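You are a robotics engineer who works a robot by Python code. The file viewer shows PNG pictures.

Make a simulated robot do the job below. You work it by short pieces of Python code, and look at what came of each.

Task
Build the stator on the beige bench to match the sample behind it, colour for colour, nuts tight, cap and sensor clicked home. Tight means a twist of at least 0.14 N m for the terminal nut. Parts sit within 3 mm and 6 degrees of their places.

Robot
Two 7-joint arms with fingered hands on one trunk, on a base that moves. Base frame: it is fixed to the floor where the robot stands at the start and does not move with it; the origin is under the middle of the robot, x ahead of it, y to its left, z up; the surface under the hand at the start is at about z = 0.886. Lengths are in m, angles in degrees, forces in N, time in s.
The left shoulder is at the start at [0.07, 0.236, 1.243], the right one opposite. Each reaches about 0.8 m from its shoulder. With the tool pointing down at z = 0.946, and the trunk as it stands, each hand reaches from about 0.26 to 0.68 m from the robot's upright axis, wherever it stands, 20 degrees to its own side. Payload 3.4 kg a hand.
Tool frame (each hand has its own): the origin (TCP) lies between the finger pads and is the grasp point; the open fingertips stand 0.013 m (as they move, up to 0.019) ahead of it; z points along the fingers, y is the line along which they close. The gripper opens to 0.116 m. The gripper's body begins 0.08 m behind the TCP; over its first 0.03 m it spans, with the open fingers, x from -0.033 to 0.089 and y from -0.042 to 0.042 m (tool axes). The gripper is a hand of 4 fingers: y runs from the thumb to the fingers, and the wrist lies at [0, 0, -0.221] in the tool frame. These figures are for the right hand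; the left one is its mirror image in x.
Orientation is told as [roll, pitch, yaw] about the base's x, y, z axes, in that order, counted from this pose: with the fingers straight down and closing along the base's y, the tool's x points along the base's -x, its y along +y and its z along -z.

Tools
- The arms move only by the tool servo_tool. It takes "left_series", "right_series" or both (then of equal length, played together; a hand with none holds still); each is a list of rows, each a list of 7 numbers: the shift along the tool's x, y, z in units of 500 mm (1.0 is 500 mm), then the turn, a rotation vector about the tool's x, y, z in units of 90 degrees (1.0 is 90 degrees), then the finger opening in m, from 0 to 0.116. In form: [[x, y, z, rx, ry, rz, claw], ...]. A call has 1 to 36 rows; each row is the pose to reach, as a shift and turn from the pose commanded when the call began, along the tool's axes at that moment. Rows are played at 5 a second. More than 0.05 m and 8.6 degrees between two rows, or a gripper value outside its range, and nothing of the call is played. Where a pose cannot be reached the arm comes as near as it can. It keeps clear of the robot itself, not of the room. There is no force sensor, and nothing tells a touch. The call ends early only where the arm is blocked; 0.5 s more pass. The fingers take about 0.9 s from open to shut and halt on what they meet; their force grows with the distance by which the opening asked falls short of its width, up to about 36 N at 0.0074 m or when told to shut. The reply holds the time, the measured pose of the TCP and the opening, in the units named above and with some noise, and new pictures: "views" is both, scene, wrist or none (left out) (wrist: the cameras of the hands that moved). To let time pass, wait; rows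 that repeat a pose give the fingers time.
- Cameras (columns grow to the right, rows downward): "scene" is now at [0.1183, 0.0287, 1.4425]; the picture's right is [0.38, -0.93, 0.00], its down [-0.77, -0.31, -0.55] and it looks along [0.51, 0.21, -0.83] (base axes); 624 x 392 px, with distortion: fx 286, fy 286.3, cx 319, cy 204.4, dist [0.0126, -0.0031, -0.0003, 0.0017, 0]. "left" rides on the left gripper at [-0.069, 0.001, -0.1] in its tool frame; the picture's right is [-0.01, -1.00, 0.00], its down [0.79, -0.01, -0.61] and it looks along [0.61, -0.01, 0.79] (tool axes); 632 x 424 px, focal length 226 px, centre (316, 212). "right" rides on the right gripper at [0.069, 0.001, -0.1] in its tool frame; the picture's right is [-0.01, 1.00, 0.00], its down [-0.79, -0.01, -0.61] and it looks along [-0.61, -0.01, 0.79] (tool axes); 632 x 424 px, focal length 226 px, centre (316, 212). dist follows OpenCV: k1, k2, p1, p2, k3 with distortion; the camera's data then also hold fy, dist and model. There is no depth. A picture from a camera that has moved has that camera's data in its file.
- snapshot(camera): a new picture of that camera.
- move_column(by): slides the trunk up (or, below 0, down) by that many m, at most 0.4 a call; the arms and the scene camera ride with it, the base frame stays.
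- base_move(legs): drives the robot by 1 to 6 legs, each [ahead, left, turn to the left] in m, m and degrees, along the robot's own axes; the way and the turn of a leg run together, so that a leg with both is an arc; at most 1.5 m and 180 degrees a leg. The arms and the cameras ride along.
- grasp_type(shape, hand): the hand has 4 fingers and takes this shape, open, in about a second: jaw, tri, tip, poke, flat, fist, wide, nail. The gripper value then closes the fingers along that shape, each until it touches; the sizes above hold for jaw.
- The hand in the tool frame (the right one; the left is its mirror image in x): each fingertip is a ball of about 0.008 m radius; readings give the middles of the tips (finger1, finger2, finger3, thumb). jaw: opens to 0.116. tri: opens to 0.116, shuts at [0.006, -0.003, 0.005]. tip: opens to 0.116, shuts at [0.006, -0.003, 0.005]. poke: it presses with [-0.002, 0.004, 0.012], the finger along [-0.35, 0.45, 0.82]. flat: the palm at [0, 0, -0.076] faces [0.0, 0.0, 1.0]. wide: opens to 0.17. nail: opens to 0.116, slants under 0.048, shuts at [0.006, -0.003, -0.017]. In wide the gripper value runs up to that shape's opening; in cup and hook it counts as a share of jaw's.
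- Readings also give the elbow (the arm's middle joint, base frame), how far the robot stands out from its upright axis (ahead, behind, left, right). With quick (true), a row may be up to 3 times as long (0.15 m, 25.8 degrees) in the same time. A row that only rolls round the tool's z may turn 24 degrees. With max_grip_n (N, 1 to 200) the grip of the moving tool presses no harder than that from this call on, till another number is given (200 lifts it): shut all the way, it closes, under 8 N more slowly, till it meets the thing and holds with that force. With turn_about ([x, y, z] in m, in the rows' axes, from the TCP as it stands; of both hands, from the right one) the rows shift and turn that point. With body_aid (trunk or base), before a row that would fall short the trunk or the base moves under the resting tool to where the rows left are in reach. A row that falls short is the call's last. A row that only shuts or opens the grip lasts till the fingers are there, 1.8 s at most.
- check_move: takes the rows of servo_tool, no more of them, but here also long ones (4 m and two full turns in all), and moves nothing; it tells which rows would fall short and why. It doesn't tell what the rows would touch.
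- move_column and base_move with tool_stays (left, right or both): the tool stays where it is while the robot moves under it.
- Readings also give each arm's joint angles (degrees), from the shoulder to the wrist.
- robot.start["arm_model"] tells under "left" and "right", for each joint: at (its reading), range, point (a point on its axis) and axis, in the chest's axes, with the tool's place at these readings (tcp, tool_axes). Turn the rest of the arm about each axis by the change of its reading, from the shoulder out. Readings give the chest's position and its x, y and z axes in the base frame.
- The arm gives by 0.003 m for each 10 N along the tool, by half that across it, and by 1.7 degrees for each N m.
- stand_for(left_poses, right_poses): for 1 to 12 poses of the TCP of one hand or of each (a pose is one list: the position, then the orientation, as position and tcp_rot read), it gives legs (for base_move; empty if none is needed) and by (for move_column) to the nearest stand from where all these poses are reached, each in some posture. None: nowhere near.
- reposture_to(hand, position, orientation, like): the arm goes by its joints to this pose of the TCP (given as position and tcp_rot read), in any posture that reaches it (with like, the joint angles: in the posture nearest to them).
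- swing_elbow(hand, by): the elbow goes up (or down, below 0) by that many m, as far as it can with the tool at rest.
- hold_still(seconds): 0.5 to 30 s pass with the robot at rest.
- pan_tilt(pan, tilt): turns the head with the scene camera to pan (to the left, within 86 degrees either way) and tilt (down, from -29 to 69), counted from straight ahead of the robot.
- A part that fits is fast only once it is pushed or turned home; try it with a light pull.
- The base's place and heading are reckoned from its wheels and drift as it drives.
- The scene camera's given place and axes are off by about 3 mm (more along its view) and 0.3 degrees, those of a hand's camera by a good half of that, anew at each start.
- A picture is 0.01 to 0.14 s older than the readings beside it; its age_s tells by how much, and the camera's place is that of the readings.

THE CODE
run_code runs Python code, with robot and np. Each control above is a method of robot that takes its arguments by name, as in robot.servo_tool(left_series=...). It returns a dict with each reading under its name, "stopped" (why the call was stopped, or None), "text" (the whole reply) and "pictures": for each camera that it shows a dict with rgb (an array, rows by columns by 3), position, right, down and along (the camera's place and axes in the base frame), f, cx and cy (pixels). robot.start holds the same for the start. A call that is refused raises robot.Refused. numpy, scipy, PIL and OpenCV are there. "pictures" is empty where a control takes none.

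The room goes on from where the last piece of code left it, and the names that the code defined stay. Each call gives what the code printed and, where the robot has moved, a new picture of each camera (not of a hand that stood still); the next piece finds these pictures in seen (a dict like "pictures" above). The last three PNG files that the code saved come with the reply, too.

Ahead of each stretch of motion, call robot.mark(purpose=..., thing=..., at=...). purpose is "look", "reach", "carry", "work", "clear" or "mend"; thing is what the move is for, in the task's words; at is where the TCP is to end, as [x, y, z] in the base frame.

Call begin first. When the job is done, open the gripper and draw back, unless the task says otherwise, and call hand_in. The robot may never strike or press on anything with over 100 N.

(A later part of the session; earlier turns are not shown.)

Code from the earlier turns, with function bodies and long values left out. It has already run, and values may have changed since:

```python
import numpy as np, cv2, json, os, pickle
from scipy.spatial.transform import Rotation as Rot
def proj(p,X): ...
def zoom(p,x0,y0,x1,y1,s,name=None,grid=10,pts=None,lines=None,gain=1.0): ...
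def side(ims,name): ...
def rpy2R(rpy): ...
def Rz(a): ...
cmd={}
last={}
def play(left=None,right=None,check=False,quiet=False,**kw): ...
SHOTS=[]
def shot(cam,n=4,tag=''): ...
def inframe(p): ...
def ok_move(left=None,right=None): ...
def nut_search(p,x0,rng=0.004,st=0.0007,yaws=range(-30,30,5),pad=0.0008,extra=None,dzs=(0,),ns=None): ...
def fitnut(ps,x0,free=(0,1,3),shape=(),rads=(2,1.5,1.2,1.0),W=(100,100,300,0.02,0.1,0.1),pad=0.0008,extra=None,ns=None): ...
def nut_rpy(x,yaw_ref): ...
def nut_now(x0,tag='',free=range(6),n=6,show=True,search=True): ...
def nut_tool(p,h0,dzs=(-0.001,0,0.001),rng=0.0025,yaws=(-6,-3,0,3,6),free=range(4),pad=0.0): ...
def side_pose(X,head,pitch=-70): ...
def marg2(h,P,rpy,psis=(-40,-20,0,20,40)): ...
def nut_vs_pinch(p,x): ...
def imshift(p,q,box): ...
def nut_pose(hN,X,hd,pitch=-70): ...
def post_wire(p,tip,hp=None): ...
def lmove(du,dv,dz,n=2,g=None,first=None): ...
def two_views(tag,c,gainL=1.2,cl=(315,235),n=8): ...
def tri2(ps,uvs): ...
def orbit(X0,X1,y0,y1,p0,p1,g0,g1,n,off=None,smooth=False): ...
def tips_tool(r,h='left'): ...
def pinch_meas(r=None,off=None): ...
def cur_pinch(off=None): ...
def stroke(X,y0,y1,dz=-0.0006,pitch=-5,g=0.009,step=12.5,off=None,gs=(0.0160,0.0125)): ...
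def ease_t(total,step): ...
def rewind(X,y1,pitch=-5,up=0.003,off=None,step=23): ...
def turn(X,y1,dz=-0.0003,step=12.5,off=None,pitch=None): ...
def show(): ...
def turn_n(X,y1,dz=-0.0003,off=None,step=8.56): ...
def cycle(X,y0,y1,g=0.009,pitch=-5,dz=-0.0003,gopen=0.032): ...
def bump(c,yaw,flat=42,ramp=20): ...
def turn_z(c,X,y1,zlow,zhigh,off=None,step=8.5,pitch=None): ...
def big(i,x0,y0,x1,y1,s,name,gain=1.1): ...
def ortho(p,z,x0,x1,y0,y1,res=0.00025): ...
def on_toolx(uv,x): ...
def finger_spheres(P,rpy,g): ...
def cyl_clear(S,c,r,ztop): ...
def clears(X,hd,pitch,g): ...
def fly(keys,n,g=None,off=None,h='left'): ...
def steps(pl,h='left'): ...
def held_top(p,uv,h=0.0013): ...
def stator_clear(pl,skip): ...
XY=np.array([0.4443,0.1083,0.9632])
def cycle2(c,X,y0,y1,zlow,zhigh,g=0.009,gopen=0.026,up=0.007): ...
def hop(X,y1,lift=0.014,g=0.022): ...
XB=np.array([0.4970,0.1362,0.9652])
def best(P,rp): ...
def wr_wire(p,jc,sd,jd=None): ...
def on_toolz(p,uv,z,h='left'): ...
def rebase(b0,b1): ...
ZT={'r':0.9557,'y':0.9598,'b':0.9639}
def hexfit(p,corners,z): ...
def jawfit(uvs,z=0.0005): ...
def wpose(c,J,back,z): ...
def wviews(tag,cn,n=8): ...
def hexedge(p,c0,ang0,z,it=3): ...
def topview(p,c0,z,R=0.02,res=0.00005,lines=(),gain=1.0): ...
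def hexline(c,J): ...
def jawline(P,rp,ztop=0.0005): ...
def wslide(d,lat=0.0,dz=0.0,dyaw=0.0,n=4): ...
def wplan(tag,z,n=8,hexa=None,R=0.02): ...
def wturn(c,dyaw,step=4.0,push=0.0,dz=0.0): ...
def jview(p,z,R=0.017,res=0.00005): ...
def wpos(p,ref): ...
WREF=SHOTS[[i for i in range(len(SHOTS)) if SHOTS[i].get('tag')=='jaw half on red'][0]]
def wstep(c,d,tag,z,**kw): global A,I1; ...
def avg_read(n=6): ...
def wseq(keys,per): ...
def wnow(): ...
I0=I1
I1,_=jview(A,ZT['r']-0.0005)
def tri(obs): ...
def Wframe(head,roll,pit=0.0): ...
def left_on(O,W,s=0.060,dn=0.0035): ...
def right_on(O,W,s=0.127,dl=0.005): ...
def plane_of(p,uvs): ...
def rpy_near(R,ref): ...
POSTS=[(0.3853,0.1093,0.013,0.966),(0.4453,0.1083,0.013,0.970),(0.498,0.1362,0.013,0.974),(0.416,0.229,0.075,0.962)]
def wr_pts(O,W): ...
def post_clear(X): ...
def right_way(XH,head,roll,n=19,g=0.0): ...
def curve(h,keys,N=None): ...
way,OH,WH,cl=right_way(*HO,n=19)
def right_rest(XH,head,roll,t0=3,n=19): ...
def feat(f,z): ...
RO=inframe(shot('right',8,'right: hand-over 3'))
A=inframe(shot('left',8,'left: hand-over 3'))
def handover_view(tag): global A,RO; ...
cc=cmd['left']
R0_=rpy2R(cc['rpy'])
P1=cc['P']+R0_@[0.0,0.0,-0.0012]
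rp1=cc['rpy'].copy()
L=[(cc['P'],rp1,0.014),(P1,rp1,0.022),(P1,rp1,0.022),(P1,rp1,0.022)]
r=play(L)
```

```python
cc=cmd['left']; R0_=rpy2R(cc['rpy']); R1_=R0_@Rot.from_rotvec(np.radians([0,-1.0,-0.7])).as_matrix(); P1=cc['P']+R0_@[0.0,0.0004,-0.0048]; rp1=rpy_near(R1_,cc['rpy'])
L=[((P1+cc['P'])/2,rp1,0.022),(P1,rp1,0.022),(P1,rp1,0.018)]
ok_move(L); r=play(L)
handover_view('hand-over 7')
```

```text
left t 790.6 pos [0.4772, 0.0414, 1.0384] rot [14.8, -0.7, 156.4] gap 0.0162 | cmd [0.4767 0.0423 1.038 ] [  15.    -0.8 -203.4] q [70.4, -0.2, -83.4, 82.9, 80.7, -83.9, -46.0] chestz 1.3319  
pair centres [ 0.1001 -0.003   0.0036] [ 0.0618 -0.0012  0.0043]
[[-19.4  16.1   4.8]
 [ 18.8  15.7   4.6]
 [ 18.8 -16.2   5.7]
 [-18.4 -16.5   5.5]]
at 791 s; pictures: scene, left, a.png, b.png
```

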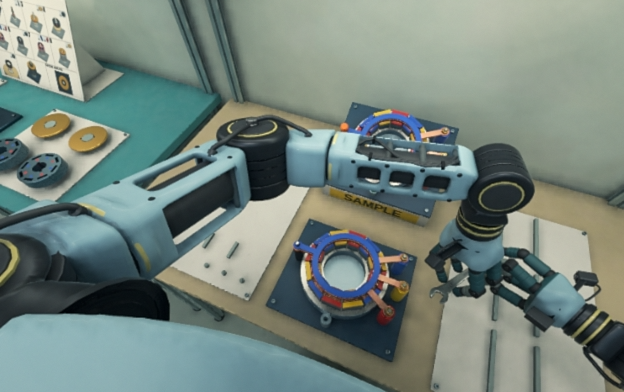

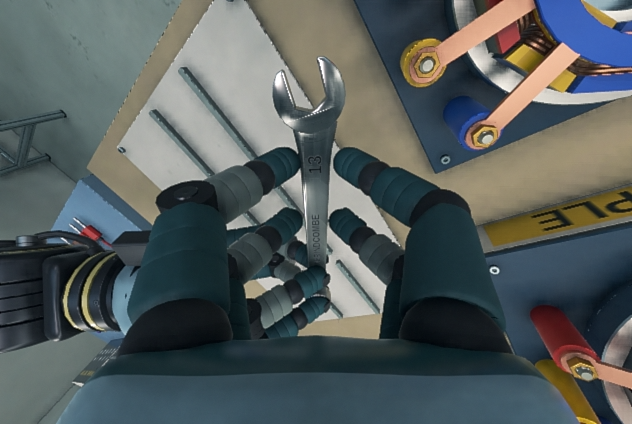

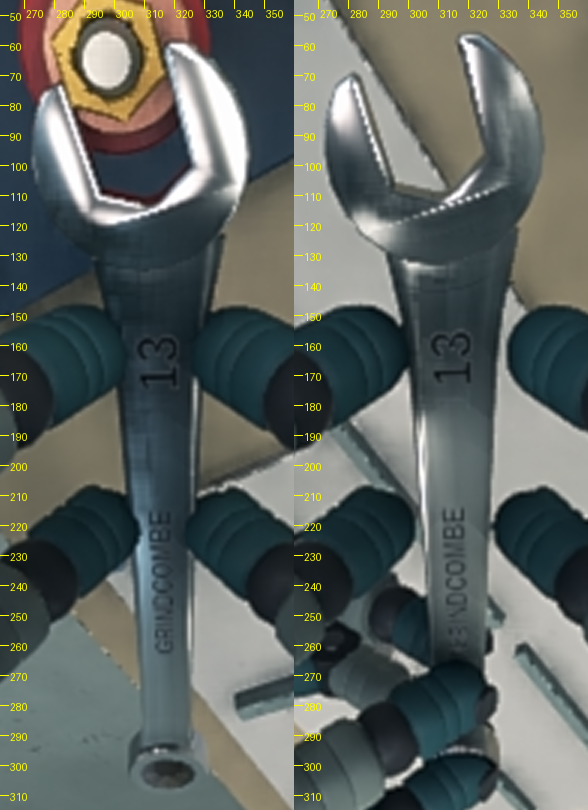

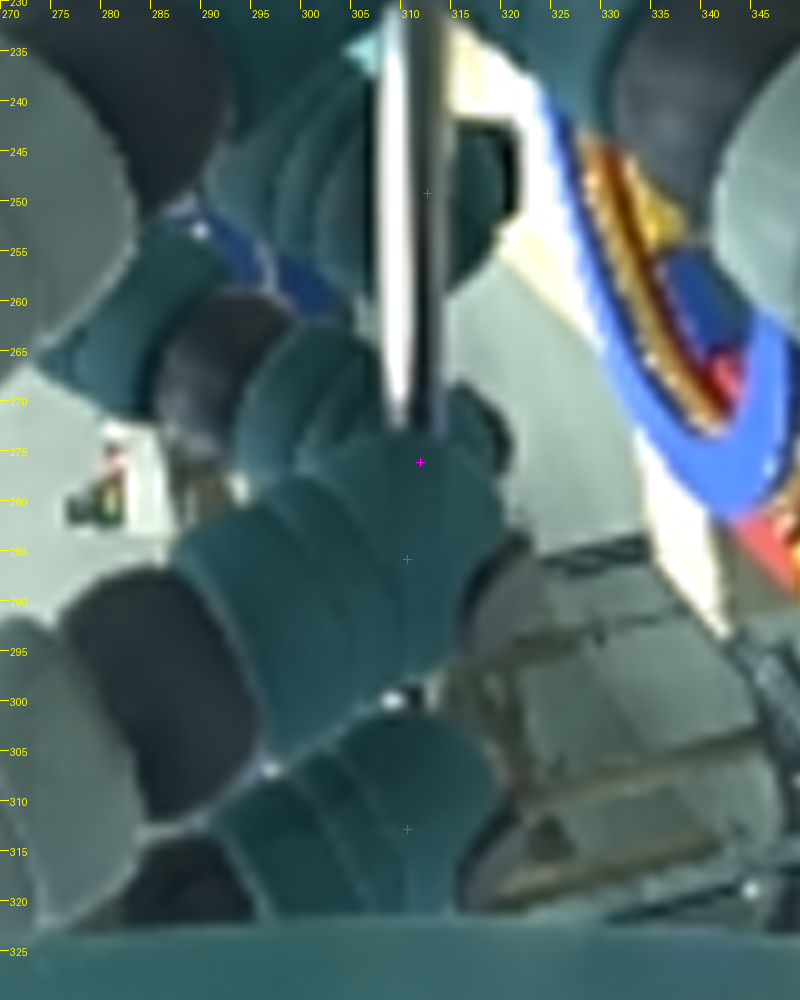

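```python
cc=cmd['left']; P1=cc['P'].copy(); rp1=cc['rpy'].copy()
r=play([(P1,rp1,0.0)],max_grip_n=6); print(np.array(last['left_fingertips'])*1000)
handover_view('hand-over 8')
```

```text
left t 791.6 pos [0.4773, 0.0414, 1.0382] rot [14.8, -0.7, 156.4] gap 0.0098 | cmd [0.4767 0.0423 1.038 ] [  15.    -0.8 -203.4] q [70.4, -0.2, -83.4, 82.8, 80.7, -83.8, -46.0] chestz 1.3319  
[[-18.1  14.    4.4]
 [ 18.3  12.9   4.4]
 [ 19.2 -13.5   5. ]
 [-19.8 -12.    4.7]]
pair centres [ 0.1002 -0.0029  0.0032] [ 0.0619 -0.0009  0.0039]
[[-18.1  14.    4.4]
 [ 18.3  12.9   4.4]
 [ 19.2 -13.5   5. ]
 [-19.8 -12.    4.7]]
at 792 s; pictures: scene, left, a.png, b.png
```

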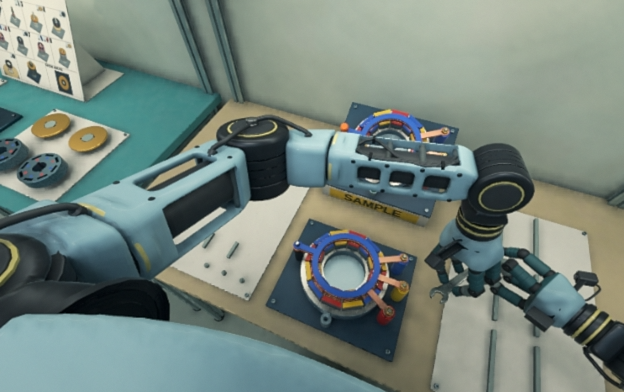

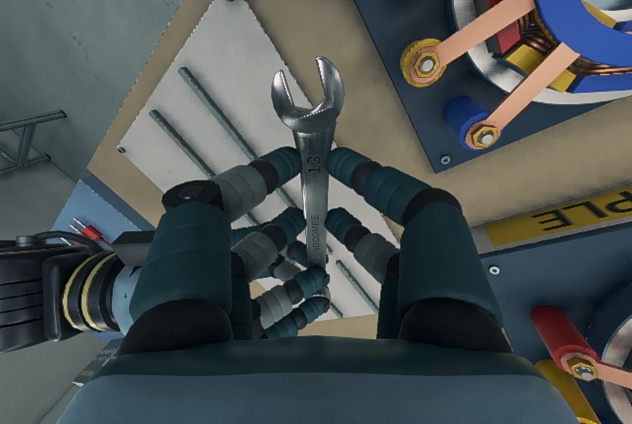

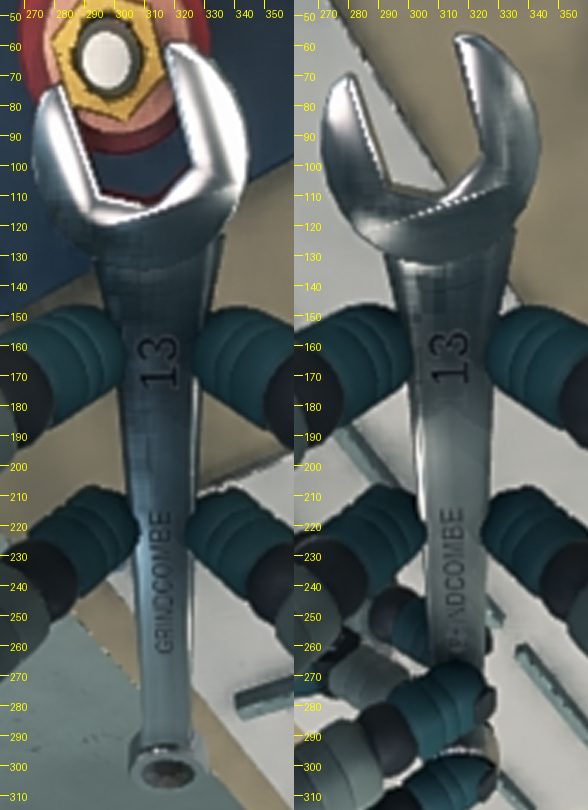

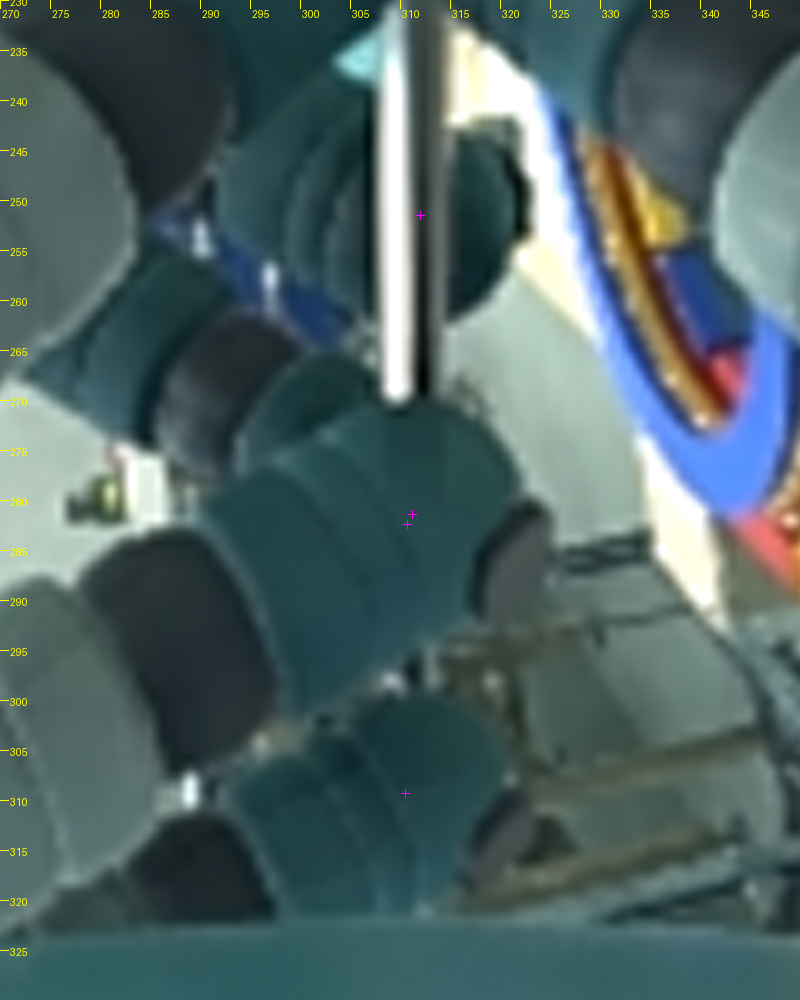

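```python
r=play([(P1,rp1,0.0)],max_grip_n=14)
handover_view('hand-over 9')
```

```text
left t 792.2 pos [0.4772, 0.0414, 1.0381] rot [14.9, -0.8, 156.3] gap 0.0102 | cmd [0.4767 0.0423 1.038 ] [  15.    -0.8 -203.4] q [70.4, -0.2, -83.4, 82.8, 80.8, -83.8, -46.0] chestz 1.3319  
pair centres [ 0.1    -0.0033  0.0029] [ 0.0619 -0.001   0.0037]
[[-18.1  14.    4.4]
 [ 18.7  11.6   3.9]
 [ 18.6 -12.1   2.9]
 [-19.8 -12.    4.7]]
at 792 s; pictures: scene, a.png, b.png
```

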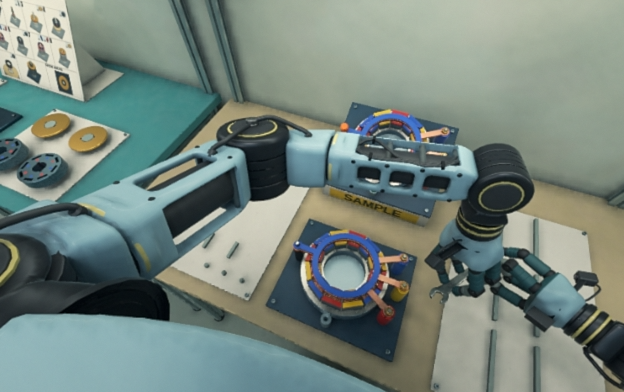

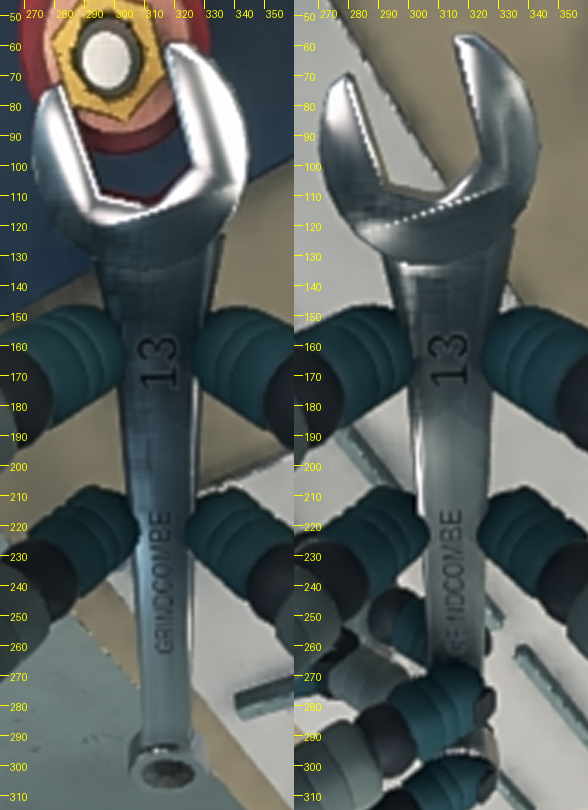

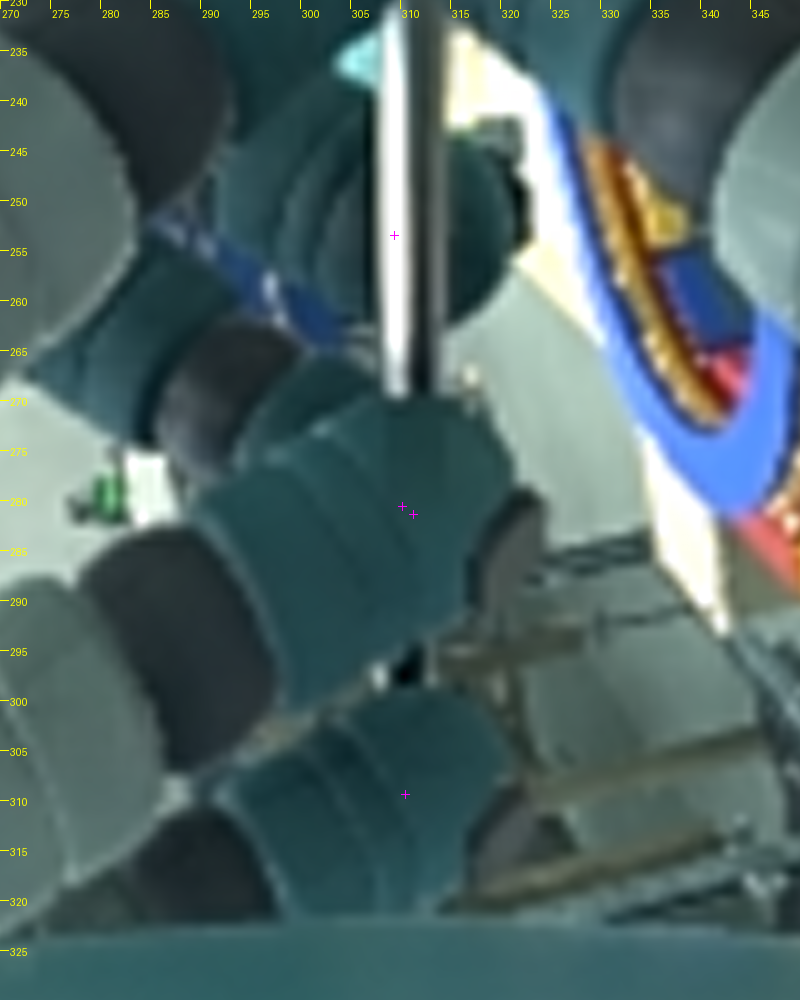

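```python
Am=dict(A); 
def measured(p,h='left'):
    """picture with the camera placed by the measured tool pose"""
    q=dict(p); cc=cmd[h]; Rc=rpy2R(cc['rpy']); Rm=rpy2R(np.array(last[h+'_tcp_rot'])); D=Rm@Rc.T
    q['position']=np.array(last[h+'_position'])+D@(np.array(p['position'])-cc['P'])
    for k in ('right','down','along'): q[k]=D@np.array(p[k])
    return q
raw=SHOTS[-1][1] if isinstance(SHOTS[-1],tuple) else SHOTS[-1]
print(np.array(A['position']),np.array(raw['position']), XB, XY)
cb=np.r_[XB[:2],ZT['b']]; cy=np.r_[XY[:2],ZT['y']]
side([topview(A,cb,ZT['b'],0.016,0.00005,[hexline(cb,185)]),topview(A,cy,ZT['y'],0.016,0.00005,[hexline(cy,128)])],'a.png')
print(hexedge(A,cb,185,ZT['b']),hexedge(A,cy,128,ZT['y']))
```

```text
[0.4259 0.0925 1.1359] [0.4243 0.092  1.1372] [0.497  0.1362 0.9652] [0.4443 0.1083 0.9632]
(array([[[ 28.6941,  49.7203,  93.0126],
        [ 28.6764,  49.6913,  92.9922],
        [ 28.6273,  49.6493,  92.9838],
        ...,
        [223.5603, 174.2606, 142.5225],
        [223.5953, 174.2545, 142.609 ],
        [223.6174, 174.2292, 142.6852]],

       [[ 28.7542,  49.8012,  93.0989],
        [ 28.7547,  49.7997,  93.0978],
        [ 28.7003,  49.7647,  93.095 ],
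        ...,
        [223.2774, 173.9717, 142.1961],
        [223.2724, 173.9247, 142.2442],
        [223.2861, 173.9014, 142.3073]],

       [[ 28.7969,  49.8844,  93.2107],
        [ 28.7988,  49.8921,  93.2264],
        [ 28.7461,  49.8596,  93.2213],
        ...,
        [222.9906, 173.6732, 141.9139],
        [222.967 , 173.6125, 141.9341],
        [222.9911, 173.6126, 141.9935]],

       ...,

       [[ 44.4323,  65.4267,  82.5296],
        [ 44.4108,  65.4532,  82.4768],
        [ 44.3963,  65.4578,  82.4098],
        ...,
        [118.9137, 113.2305,  94.3892],
        [119.3791, 113.7421,  94.8305],
        [119.8161, 114.2433,  95.2466]],

       [[ 44.3383,  65.3077,  82.4372],
        [ 44.3434,  65.3846,  82.4404],
        [ 44.3325,  65.4143,  82.3975],
        ...,
        [119.2249, 113.4518,  94.5322],
        [119.6074, 113.8607,  94.8882],
        [119.955 , 114.2785,  95.2393]],

       [[ 44.2822,  65.1866,  82.3151],
        [ 44.2866,  65.2941,  82.3579],
        [ 44.2748,  65.3521,  82.3291],
        ...,
        [119.4499, 113.6131,  94.6439],
        [119.7425, 113.9151,  94.9167],
        [120.0501, 114.2505,  95.1961]]], shape=(260, 260, 3), dtype=float32), array([[0.484 , 0.484 , 0.484 , ..., 0.484 , 0.484 , 0.484 ],
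       [0.4841, 0.4841, 0.4841, ..., 0.4841, 0.4841, 0.4841],
       [0.4843, 0.4843, 0.4843, ..., 0.4843, 0.4843, 0.4843],
       ...,
       [0.5098, 0.5098, 0.5098, ..., 0.5098, 0.5098, 0.5098],
       [0.5099, 0.5099, 0.5099, ..., 0.5099, 0.5099, 0.5099],
       [0.51  , 0.51  , 0.51  , ..., 0.51  , 0.51  , 0.51  ]], shape=(260, 260)), array([[0.1232, 0.1233, 0.1234, ..., 0.1489, 0.149 , 0.1491],
       [0.1232, 0.1233, 0.1234, ..., 0.1489, 0.149 , 0.1491],
       [0.1232, 0.1233, 0.1234, ..., 0.1489, 0.149 , 0.1491],
       ...,
       [0.1232, 0.1233, 0.1234, ..., 0.1489, 0.149 , 0.1491],
       [0.1232, 0.1233, 0.1234, ..., 0.1489, 0.149 , 0.1491],
       [0.1232, 0.1233, 0.1234, ..., 0.1489, 0.149 , 0.1491]], shape=(260, 260))) (array([[[34.5486, 45.7137, 55.9942],
        [34.5107, 45.5618, 55.9158],
        [34.4921, 45.4401, 55.8534],
        ...,
        [25.4623, 33.3864, 41.0275],
        [25.1354, 33.065 , 40.6126],
        [24.5942, 32.5702, 40.0385]],

       [[34.2463, 45.4469, 55.69  ],
        [34.2466, 45.3071, 55.6377],
        [34.3503, 45.3218, 55.7295],
        ...,
        [25.8659, 33.8677, 41.5106],
        [25.4932, 33.525 , 41.0449],
        [24.9705, 33.0381, 40.4685]],

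       [[33.928 , 45.1754, 55.3741],
        [33.9808, 45.0851, 55.368 ],
        [34.1406, 45.1584, 55.5341],
        ...,
        [26.1204, 34.1969, 41.8029],
        [25.8108, 33.935 , 41.4341],
        [25.2147, 33.3964, 40.7831]],

       ...,

       [[48.7511, 65.0557, 77.6976],
        [48.7451, 65.0435, 77.686 ],
        [48.7311, 64.9854, 77.6273],
        ...,
        [29.2203, 40.4873, 49.7678],
        [29.2248, 40.5386, 49.8057],
        [29.3099, 40.6758, 49.9449]],

       [[48.8158, 65.1604, 77.7854],
        [48.7977, 65.1388, 77.7659],
        [48.7798, 65.081 , 77.7043],
        ...,
        [28.7635, 40.0851, 49.3348],
        [28.6625, 40.0639, 49.274 ],
        [28.824 , 40.2761, 49.4901]],

       [[48.857 , 65.2228, 77.8478],
        [48.813 , 65.1775, 77.8048],
        [48.7808, 65.1106, 77.7307],
        ...,
        [28.5339, 39.8591, 49.1104],
        [28.3713, 39.784 , 48.9784],
        [28.3979, 39.8802, 49.0592]]], shape=(260, 260, 3), dtype=float32), array([[0.4313, 0.4313, 0.4313, ..., 0.4313, 0.4313, 0.4313],
       [0.4315, 0.4315, 0.4315, ..., 0.4315, 0.4315, 0.4315],
       [0.4315, 0.4315, 0.4315, ..., 0.4315, 0.4315, 0.4315],
       ...,
       [0.457 , 0.457 , 0.457 , ..., 0.457 , 0.457 , 0.457 ],
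       [0.4571, 0.4571, 0.4571, ..., 0.4571, 0.4571, 0.4571],
       [0.4572, 0.4572, 0.4572, ..., 0.4572, 0.4572, 0.4572]], shape=(260, 260)), array([[0.0953, 0.0954, 0.0955, ..., 0.121 , 0.1211, 0.1212],
       [0.0953, 0.0954, 0.0955, ..., 0.121 , 0.1211, 0.1212],
       [0.0953, 0.0954, 0.0955, ..., 0.121 , 0.1211, 0.1212],
       ...,
       [0.0953, 0.0954, 0.0955, ..., 0.121 , 0.1211, 0.1212],
       [0.0953, 0.0954, 0.0955, ..., 0.121 , 0.1211, 0.1212],
       [0.0953, 0.0954, 0.0955, ..., 0.121 , 0.1211, 0.1212]], shape=(260, 260)))
at 792 s; pictures: a.png
```

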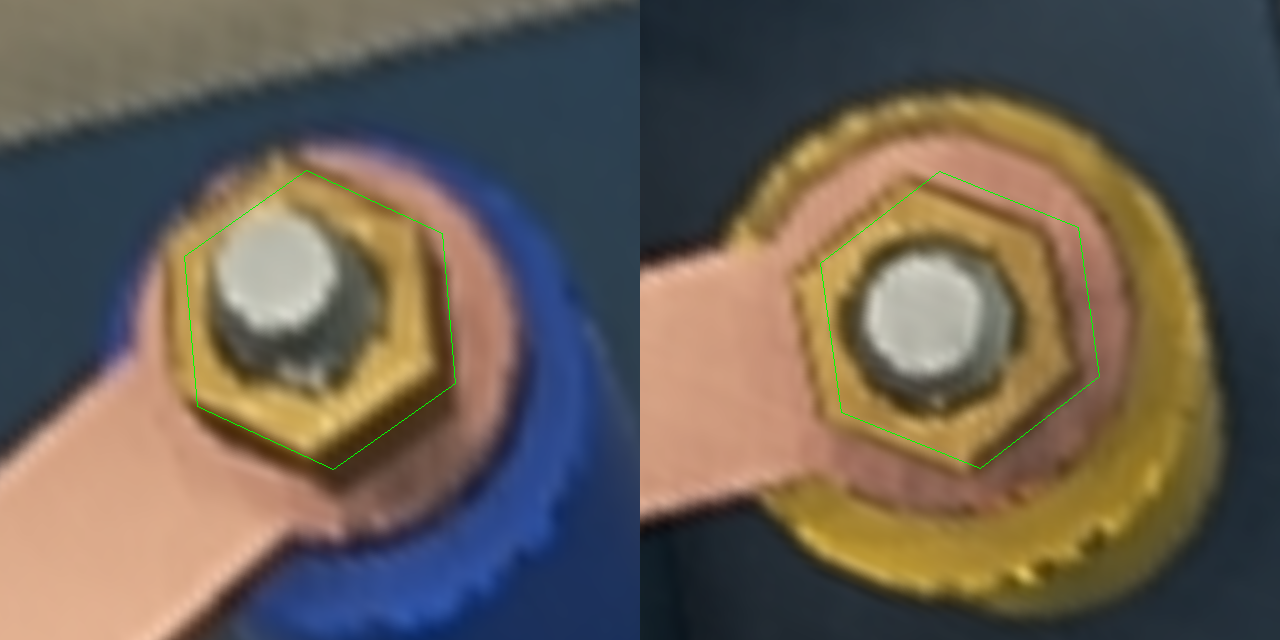

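```python
CB=np.array([0.4975,0.137,ZT['b']]); CY=np.array([0.4447,0.1094,ZT['y']])
cr_=cmd['right']; cl_=cmd['left']; l_=WH[:,1]
Rr=curve('right',[(1,cr_['P'],cr_['rpy'],0.03),(2,cr_['P'],cr_['rpy'],0.04),(3,cr_['P']+0.004*l_,cr_['rpy'],0.045),(5.5,cr_['P']+0.06*l_,cr_['rpy'],0.06),(8.5,cr_['P']+0.125*l_,cr_['rpy'],0.07)],9)
ok_move(None,Rr); robot.mark(purpose='clear',thing='wrench',at=Rr[-1][0].tolist()); r=play(None,Rr)
A=inframe(shot('left',8,'wrench regripped')); side([zoom(WREF,262,45,360,315,3,grid=10),zoom(A,262,45,360,315,3,grid=10)],'a.png'); zoom(A,265,50,350,135,10,grid=5).save('b.png')
print(last['left_finger_gap'],np.array(last['left_fingertips'])*1000)
```

```text
right t 795.6 pos [0.5087, -0.107, 1.0648] rot [-74.7, -0.1, 159.7] gap 0.0681 | cmd [ 0.5082 -0.1057  1.0636] [-75.   0. 160.] q [12.3, 103.5, -66.2, 116.4, -150.0, -45.9, 26.1] chestz 1.3319  
0.0102 [[-18.1  14.    4.4]
 [ 18.7  11.6   3.9]
 [ 18.6 -12.1   2.9]
 [-19.8 -12.    4.7]]
at 796 s; pictures: scene, right, a.png, b.png
```

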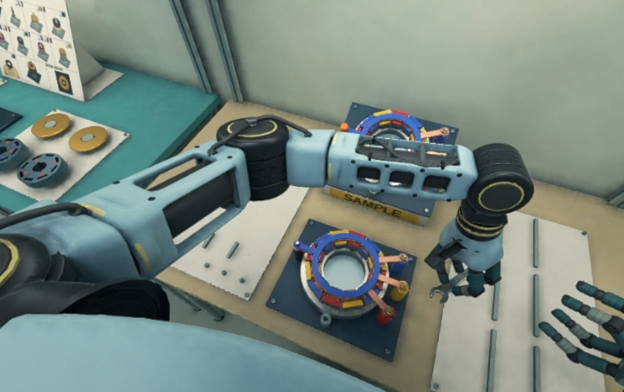

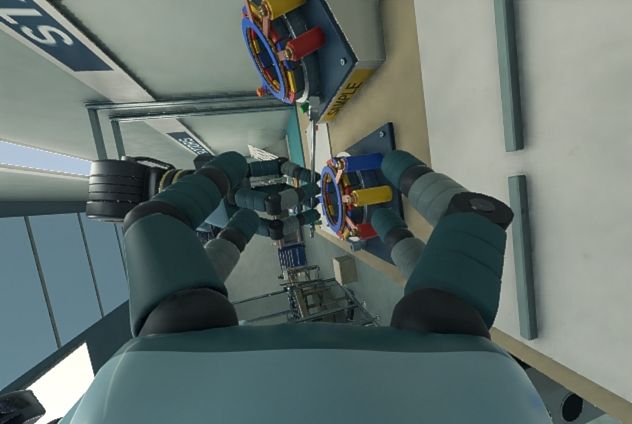

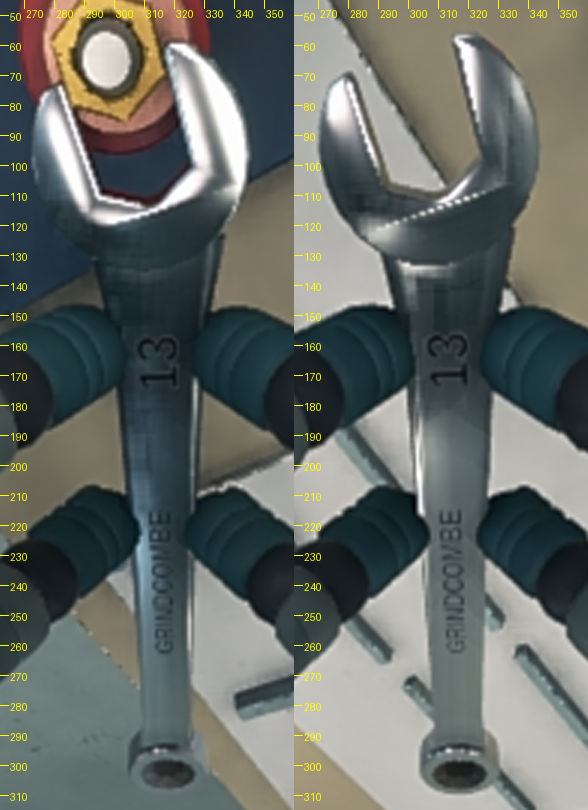

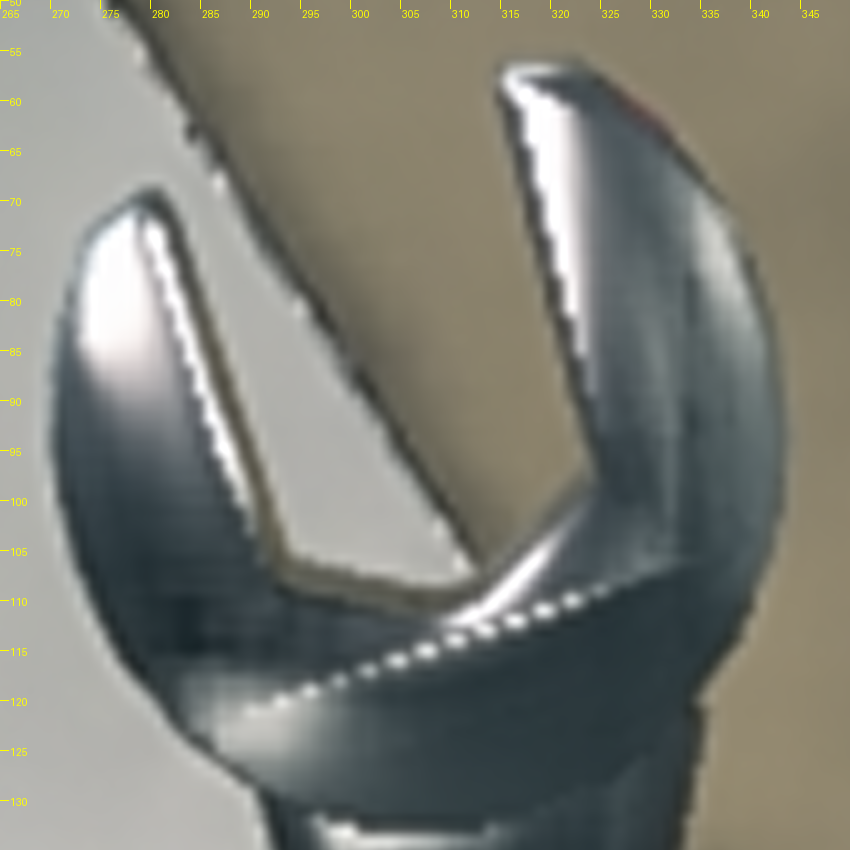

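```python
WREF0=WREF; WREF=A
for z in (0.0005,-0.0005,-0.0015):
    print(z,jawfit([(279.7,70.5),(315.3,57.5),(291.3,108.5),(325.3,99)],z), 'head',(on_toolz(None,(270,93),z)-on_toolz(None,(343.7,93),z))[1].round(5))
JT,JREL=jawfit([(279.7,70.5),(315.3,57.5),(291.3,108.5),(325.3,99)],0.0); JT=np.array(JT); print(JT,JREL)
```

```text
gap tips/root 0.01415 0.01454 rel 15.92
0.0005 (array([-0.0528,  0.0049,  0.0005]), 15.924132347436167) head 0.02957
gap tips/root 0.01401 0.01439 rel 15.92
-0.0005 (array([-0.0529,  0.0048, -0.0005]), 15.92413234743617) head 0.02927
gap tips/root 0.01387 0.01425 rel 15.92
-0.0015 (array([-0.0529,  0.0048, -0.0015]), 15.924132347436167) head 0.02898
gap tips/root 0.01408 0.01446 rel 15.92
[-0.0528  0.0049  0.    ] 15.924132347436174
at 796 s; pictures: none, as the robot has not moved
```

```python
Pb,rb=wpose(CB,185,0.020,ZT['b']+0.0025); print(Pb,rb)
cl_=cmd['left']
L=curve('left',[(4,[0.520,0.078,1.018],[7,-0.3,-198],0.0),(7.5,Pb+[-0.002,-0.008,0.027],[0.5,0,rb[2]-1],0.0),(9.5,Pb+[0,0,0.010],rb,0.0),(11.5,Pb,rb,0.0)])
print(steps(L))
def wr_of(P,rp):
    R=rpy2R(rp); W=np.stack([-R[:,0],R[:,1],-R[:,2]],1); return np.array(P)+0.0615*W[:,0]-0.0053*W[:,2],W
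P2=[(x,y,0.008,z) for x,y,r_,z in POSTS[:3]]
print([round(1000*min(np.hypot(np.maximum(np.hypot(X[:,0]-x,X[:,1]-y)-r_,0),np.maximum(X[:,2]-z,0)).min() for x,y,r_,z in P2)) for X in (wr_pts(*wr_of(P,rp)) for P,rp,g in L)])
ok_move(L); robot.mark(purpose='carry',thing='wrench',at=Pb.tolist()); r=play(L)
def wlook(tag,z,R=0.028):
    global A,I1,RO
    A=inframe(shot('left',8,tag)); Am=measured(A); cc=cmd['left']; keep=dict(cc)
    cc['P']=np.array(last['left_position']); cc['rpy']=rpy_near(rpy2R(np.array(last['left_tcp_rot'])),keep['rpy'])
    try: I1,_=jview(Am,z-0.0003,R=R,res=0.00006)
    finally: cc.update(keep)
    I1.save('a.png'); print('TCP z - nut top (mm)',round((last['left_position'][2]-z)*1000,1),'err',(Rz(-keep['rpy'][2]-JREL)@(np.array(last['left_position'])-keep['P'])*1000).round(1))
wlook('jaw before blue',ZT['b'])
RO=inframe(shot('right',8,'right: jaw before blue')); uv=proj(RO,CB)[0]; zoom(RO,round(uv[0])-25,round(uv[1])-45,round(uv[0])+25,round(uv[1])+15,14,grid=5,gain=1.3).save('b.png')
```

```text
[0.5702 0.1335 0.9664] [   0.        0.     -190.9241]
(np.float64(0.0248), np.float64(3.05))
[60, 54, 49, 44, 33, 25, 18, 12, 6, 6, 6, 6]
left t 798.7 pos [0.5694, 0.1321, 0.9658] rot [0.0, -0.2, 168.9] gap 0.0102 | cmd [0.5702 0.1335 0.9664] [   0.     0.  -190.9] q [70.1, -2.8, -89.1, 60.8, 71.7, -82.1, -49.6] chestz 1.3319  
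TCP z - nut top (mm) 1.9 err [ 0.9  1.3 -0.6]
at 799 s; pictures: scene, left, a.png, b.png
```

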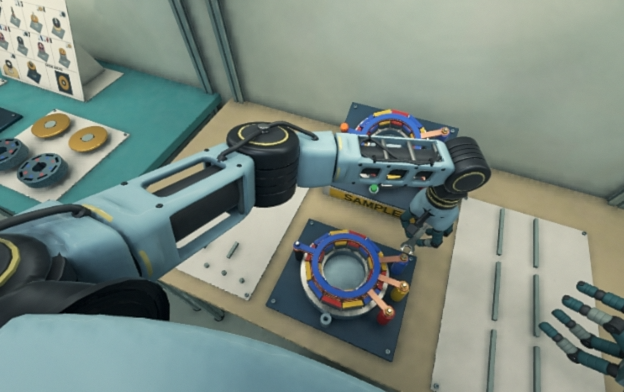

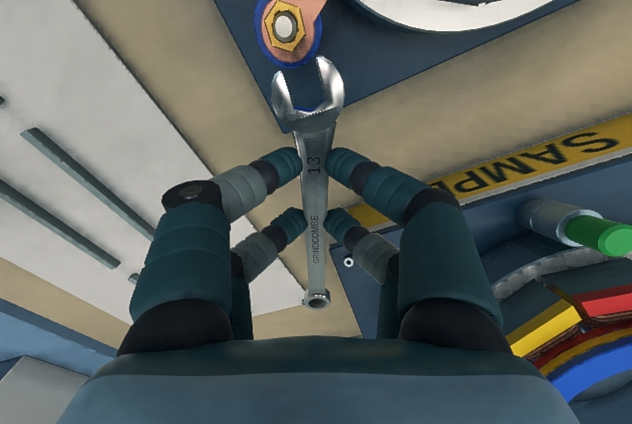

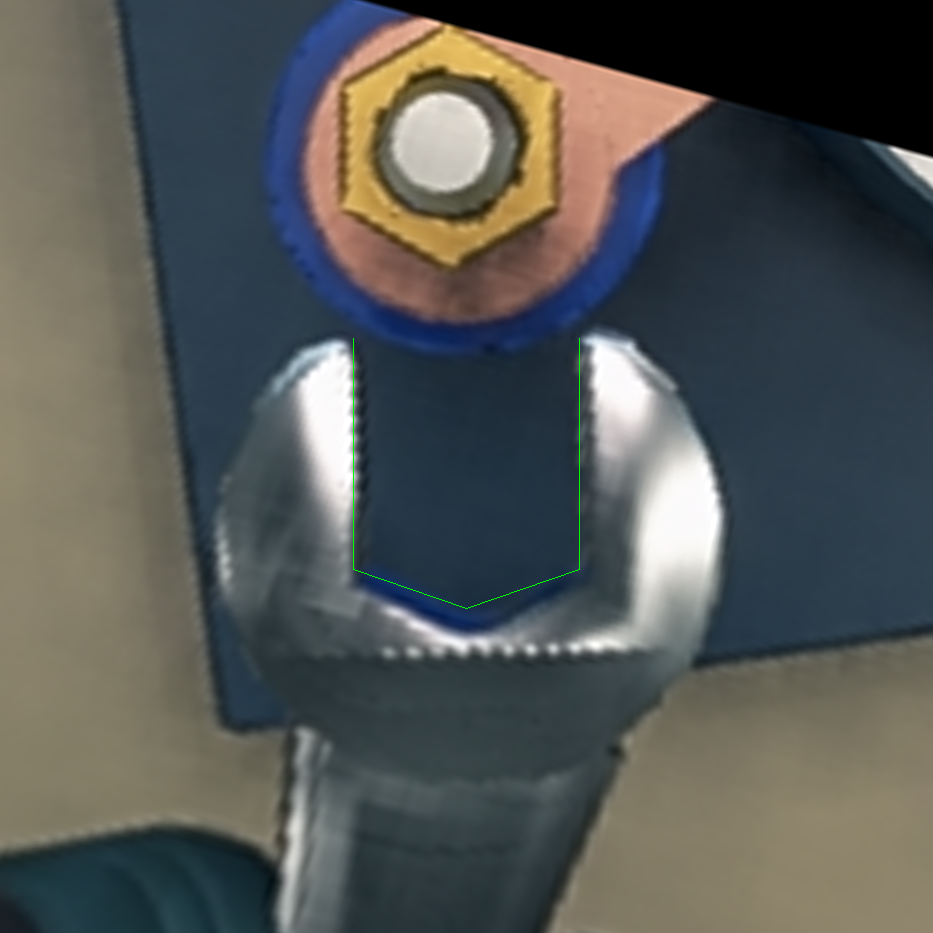

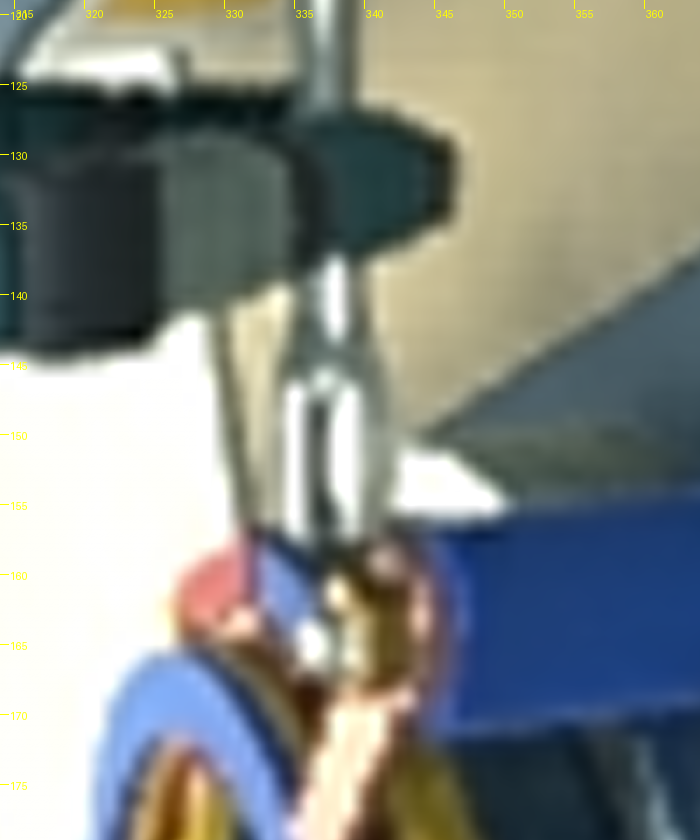

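```python
robot.mark(purpose='reach',thing='terminal nut',at=wpose(CB,185,0.0,0.966)[0].tolist())
r=wslide(0.0068,lat=0.0011,dz=-0.0002,n=3); wlook('jaw at blue',ZT['b'],R=0.024)
```

```text
left t 799.6 pos [0.5641, 0.1322, 0.9667] rot [-0.1, -0.2, 169.0] gap 0.0102 | cmd [0.5635 0.1318 0.9662] [   0.     0.  -190.9] q [69.8, -1.9, -89.3, 63.4, 71.2, -82.3, -48.0] chestz 1.3319  
TCP z - nut top (mm) 2.8 err [-0.6 -0.3  0.5]
at 800 s; pictures: scene, left, a.png
```

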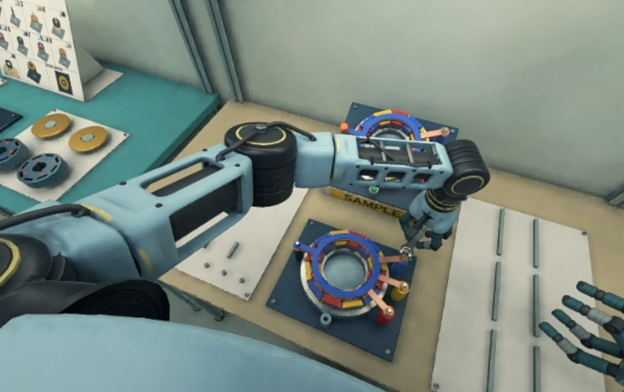

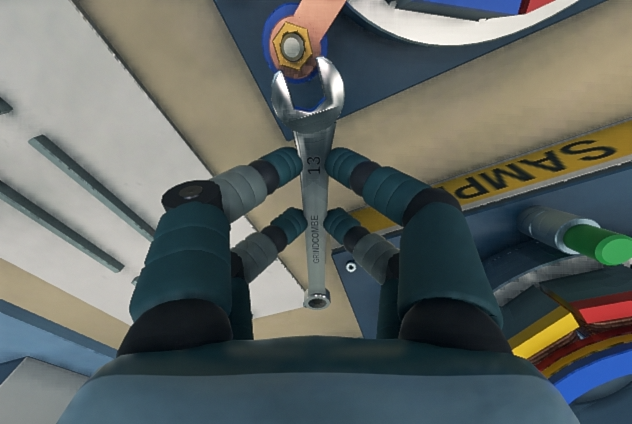

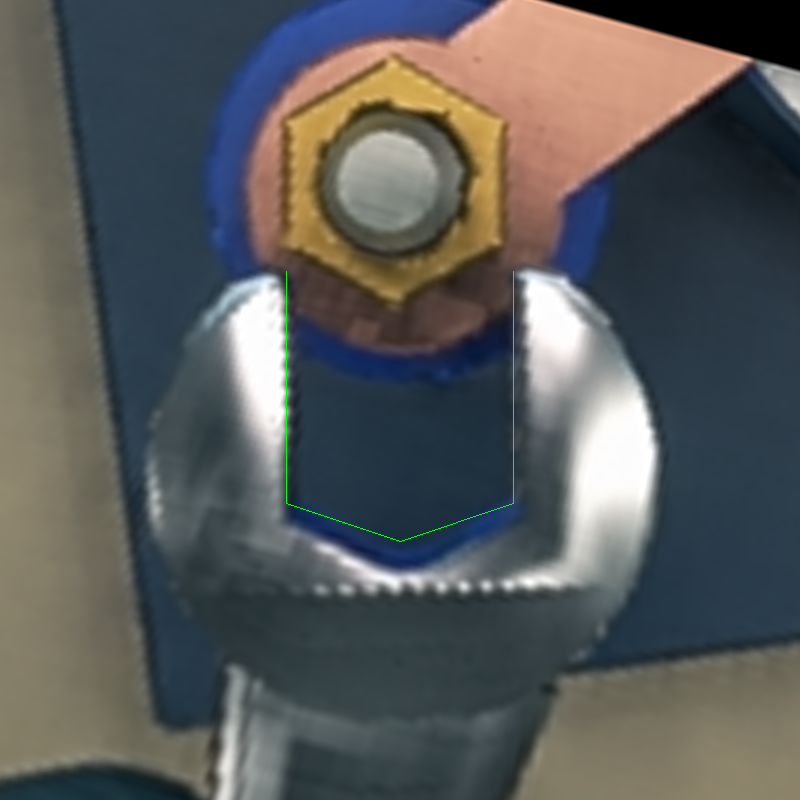

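```python
r=wslide(0.0047,lat=0.0005,dz=-0.0006,n=3); wlook('jaw half on blue',ZT['b'],R=0.022)
```

```text
left t 800.7 pos [0.5595, 0.1303, 0.9656] rot [0.0, -0.2, 168.9] gap 0.0102 | cmd [0.5589 0.1309 0.9656] [   0.     0.  -190.9] q [69.6, -1.5, -89.4, 64.6, 71.0, -82.4, -47.3] chestz 1.3319  
TCP z - nut top (mm) 1.7 err [-0.5  0.7  0. ]
at 801 s; pictures: scene, left, a.png
```

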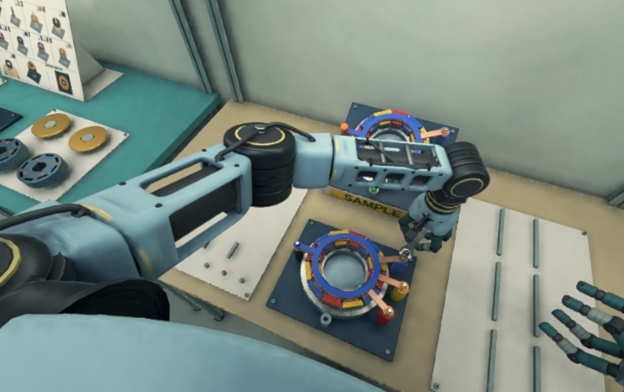

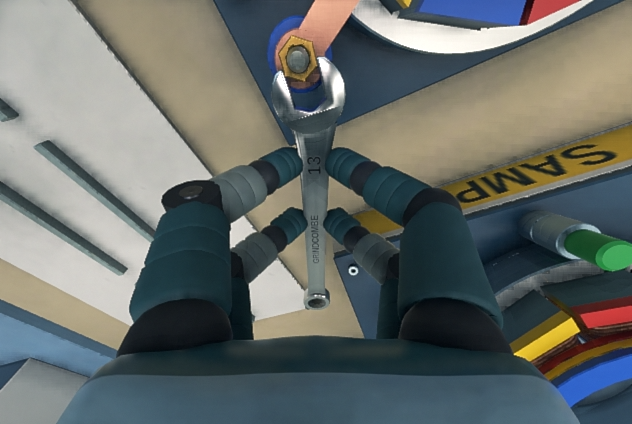

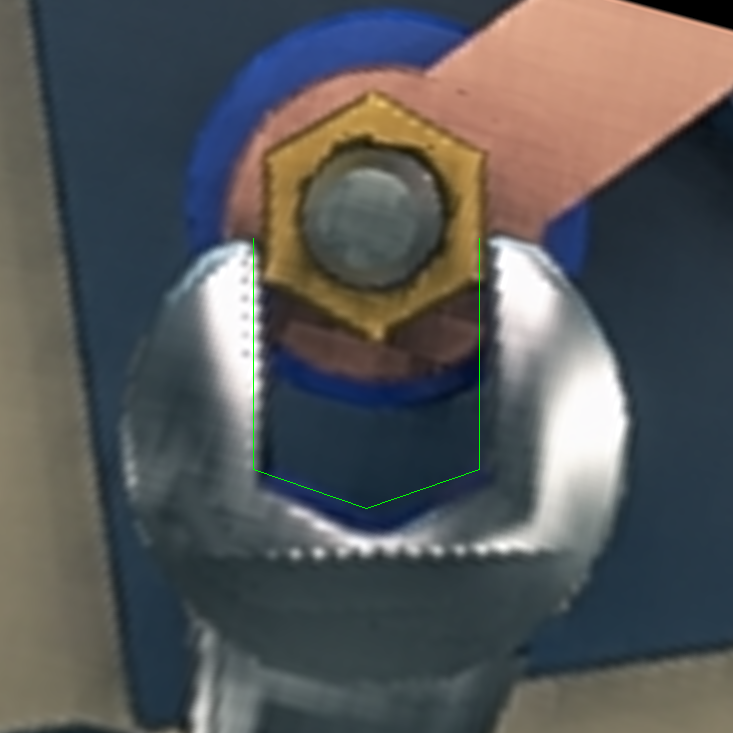

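```python
def wgo(d,lat,dyaw,dz=0.0,step=4.5):
    o,J0,z0=wnow(); c=o+(Rz(J0)@[d,lat,0])[:2]; keys=[(c,J0,0,z0+dz)]; pl=[]
    if d:
        for t in (0.35,0.75,1.0):
            pl+=wseq([(o+(c-o)*t,J0,0,z0+dz*t),(o+(c-o)*t,J0,0,z0+dz*t)],[1])
    n=max(2,int(np.ceil(abs(dyaw)/step))+1); s=np.ones(n); s[0]=0.6; s[-1]=0.4
    for t in np.cumsum(s)/s.sum(): pl+=wseq([(c,J0+dyaw*t,0,z0+dz),(c,J0+dyaw*t,0,z0+dz)],[1])
    ok_move(pl); robot.mark(purpose='work',thing='terminal nut',at=pl[-1][0].tolist()); return play(pl)
def twist(p,ref=None):
    """shift of the ring end and of the head in the picture, px, and the twist in degrees"""
    ref=ref or WREF; out=[]
    def prof(q,v0,v1,u0,u1):
        g=q['rgb'].astype(float).mean(2)[v0:v1,u0:u1]; return g
    return None
def wcheck(tag,z):
    global Ap,I0
    Ap=A; I0=I1; wlook(tag,z,R=0.019); 
    side([I0.resize((I0.width,I0.height)),I1],'a.png'); side([zoom(q,296,205,338,315,6,grid=5) for q in (WREF,Ap,A)],'b.png')
    print('yaw err',round((last['left_tcp_rot'][2]-cmd['left']['rpy'][2]+180)%360-180,2),'jaw dir',round(wnow()[1]%360,1))
r=wgo(0.0095,-0.0005,-28); wcheck('blue 28',ZT['b'])
```

```text
left t 803.3 pos [0.5416, 0.1063, 0.9648] rot [0.1, -0.2, 141.3] gap 0.0096 | cmd [0.5408 0.1064 0.9656] [   0.     0.  -218.9] q [71.3, -3.3, -92.8, 67.3, 73.4, -81.5, -69.8] chestz 1.3288  
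TCP z - nut top (mm) 0.9 err [-0.8 -0.2 -0.8]
yaw err 0.22 jaw dir 157.0
at 803 s; pictures: scene, left, a.png, b.png
```

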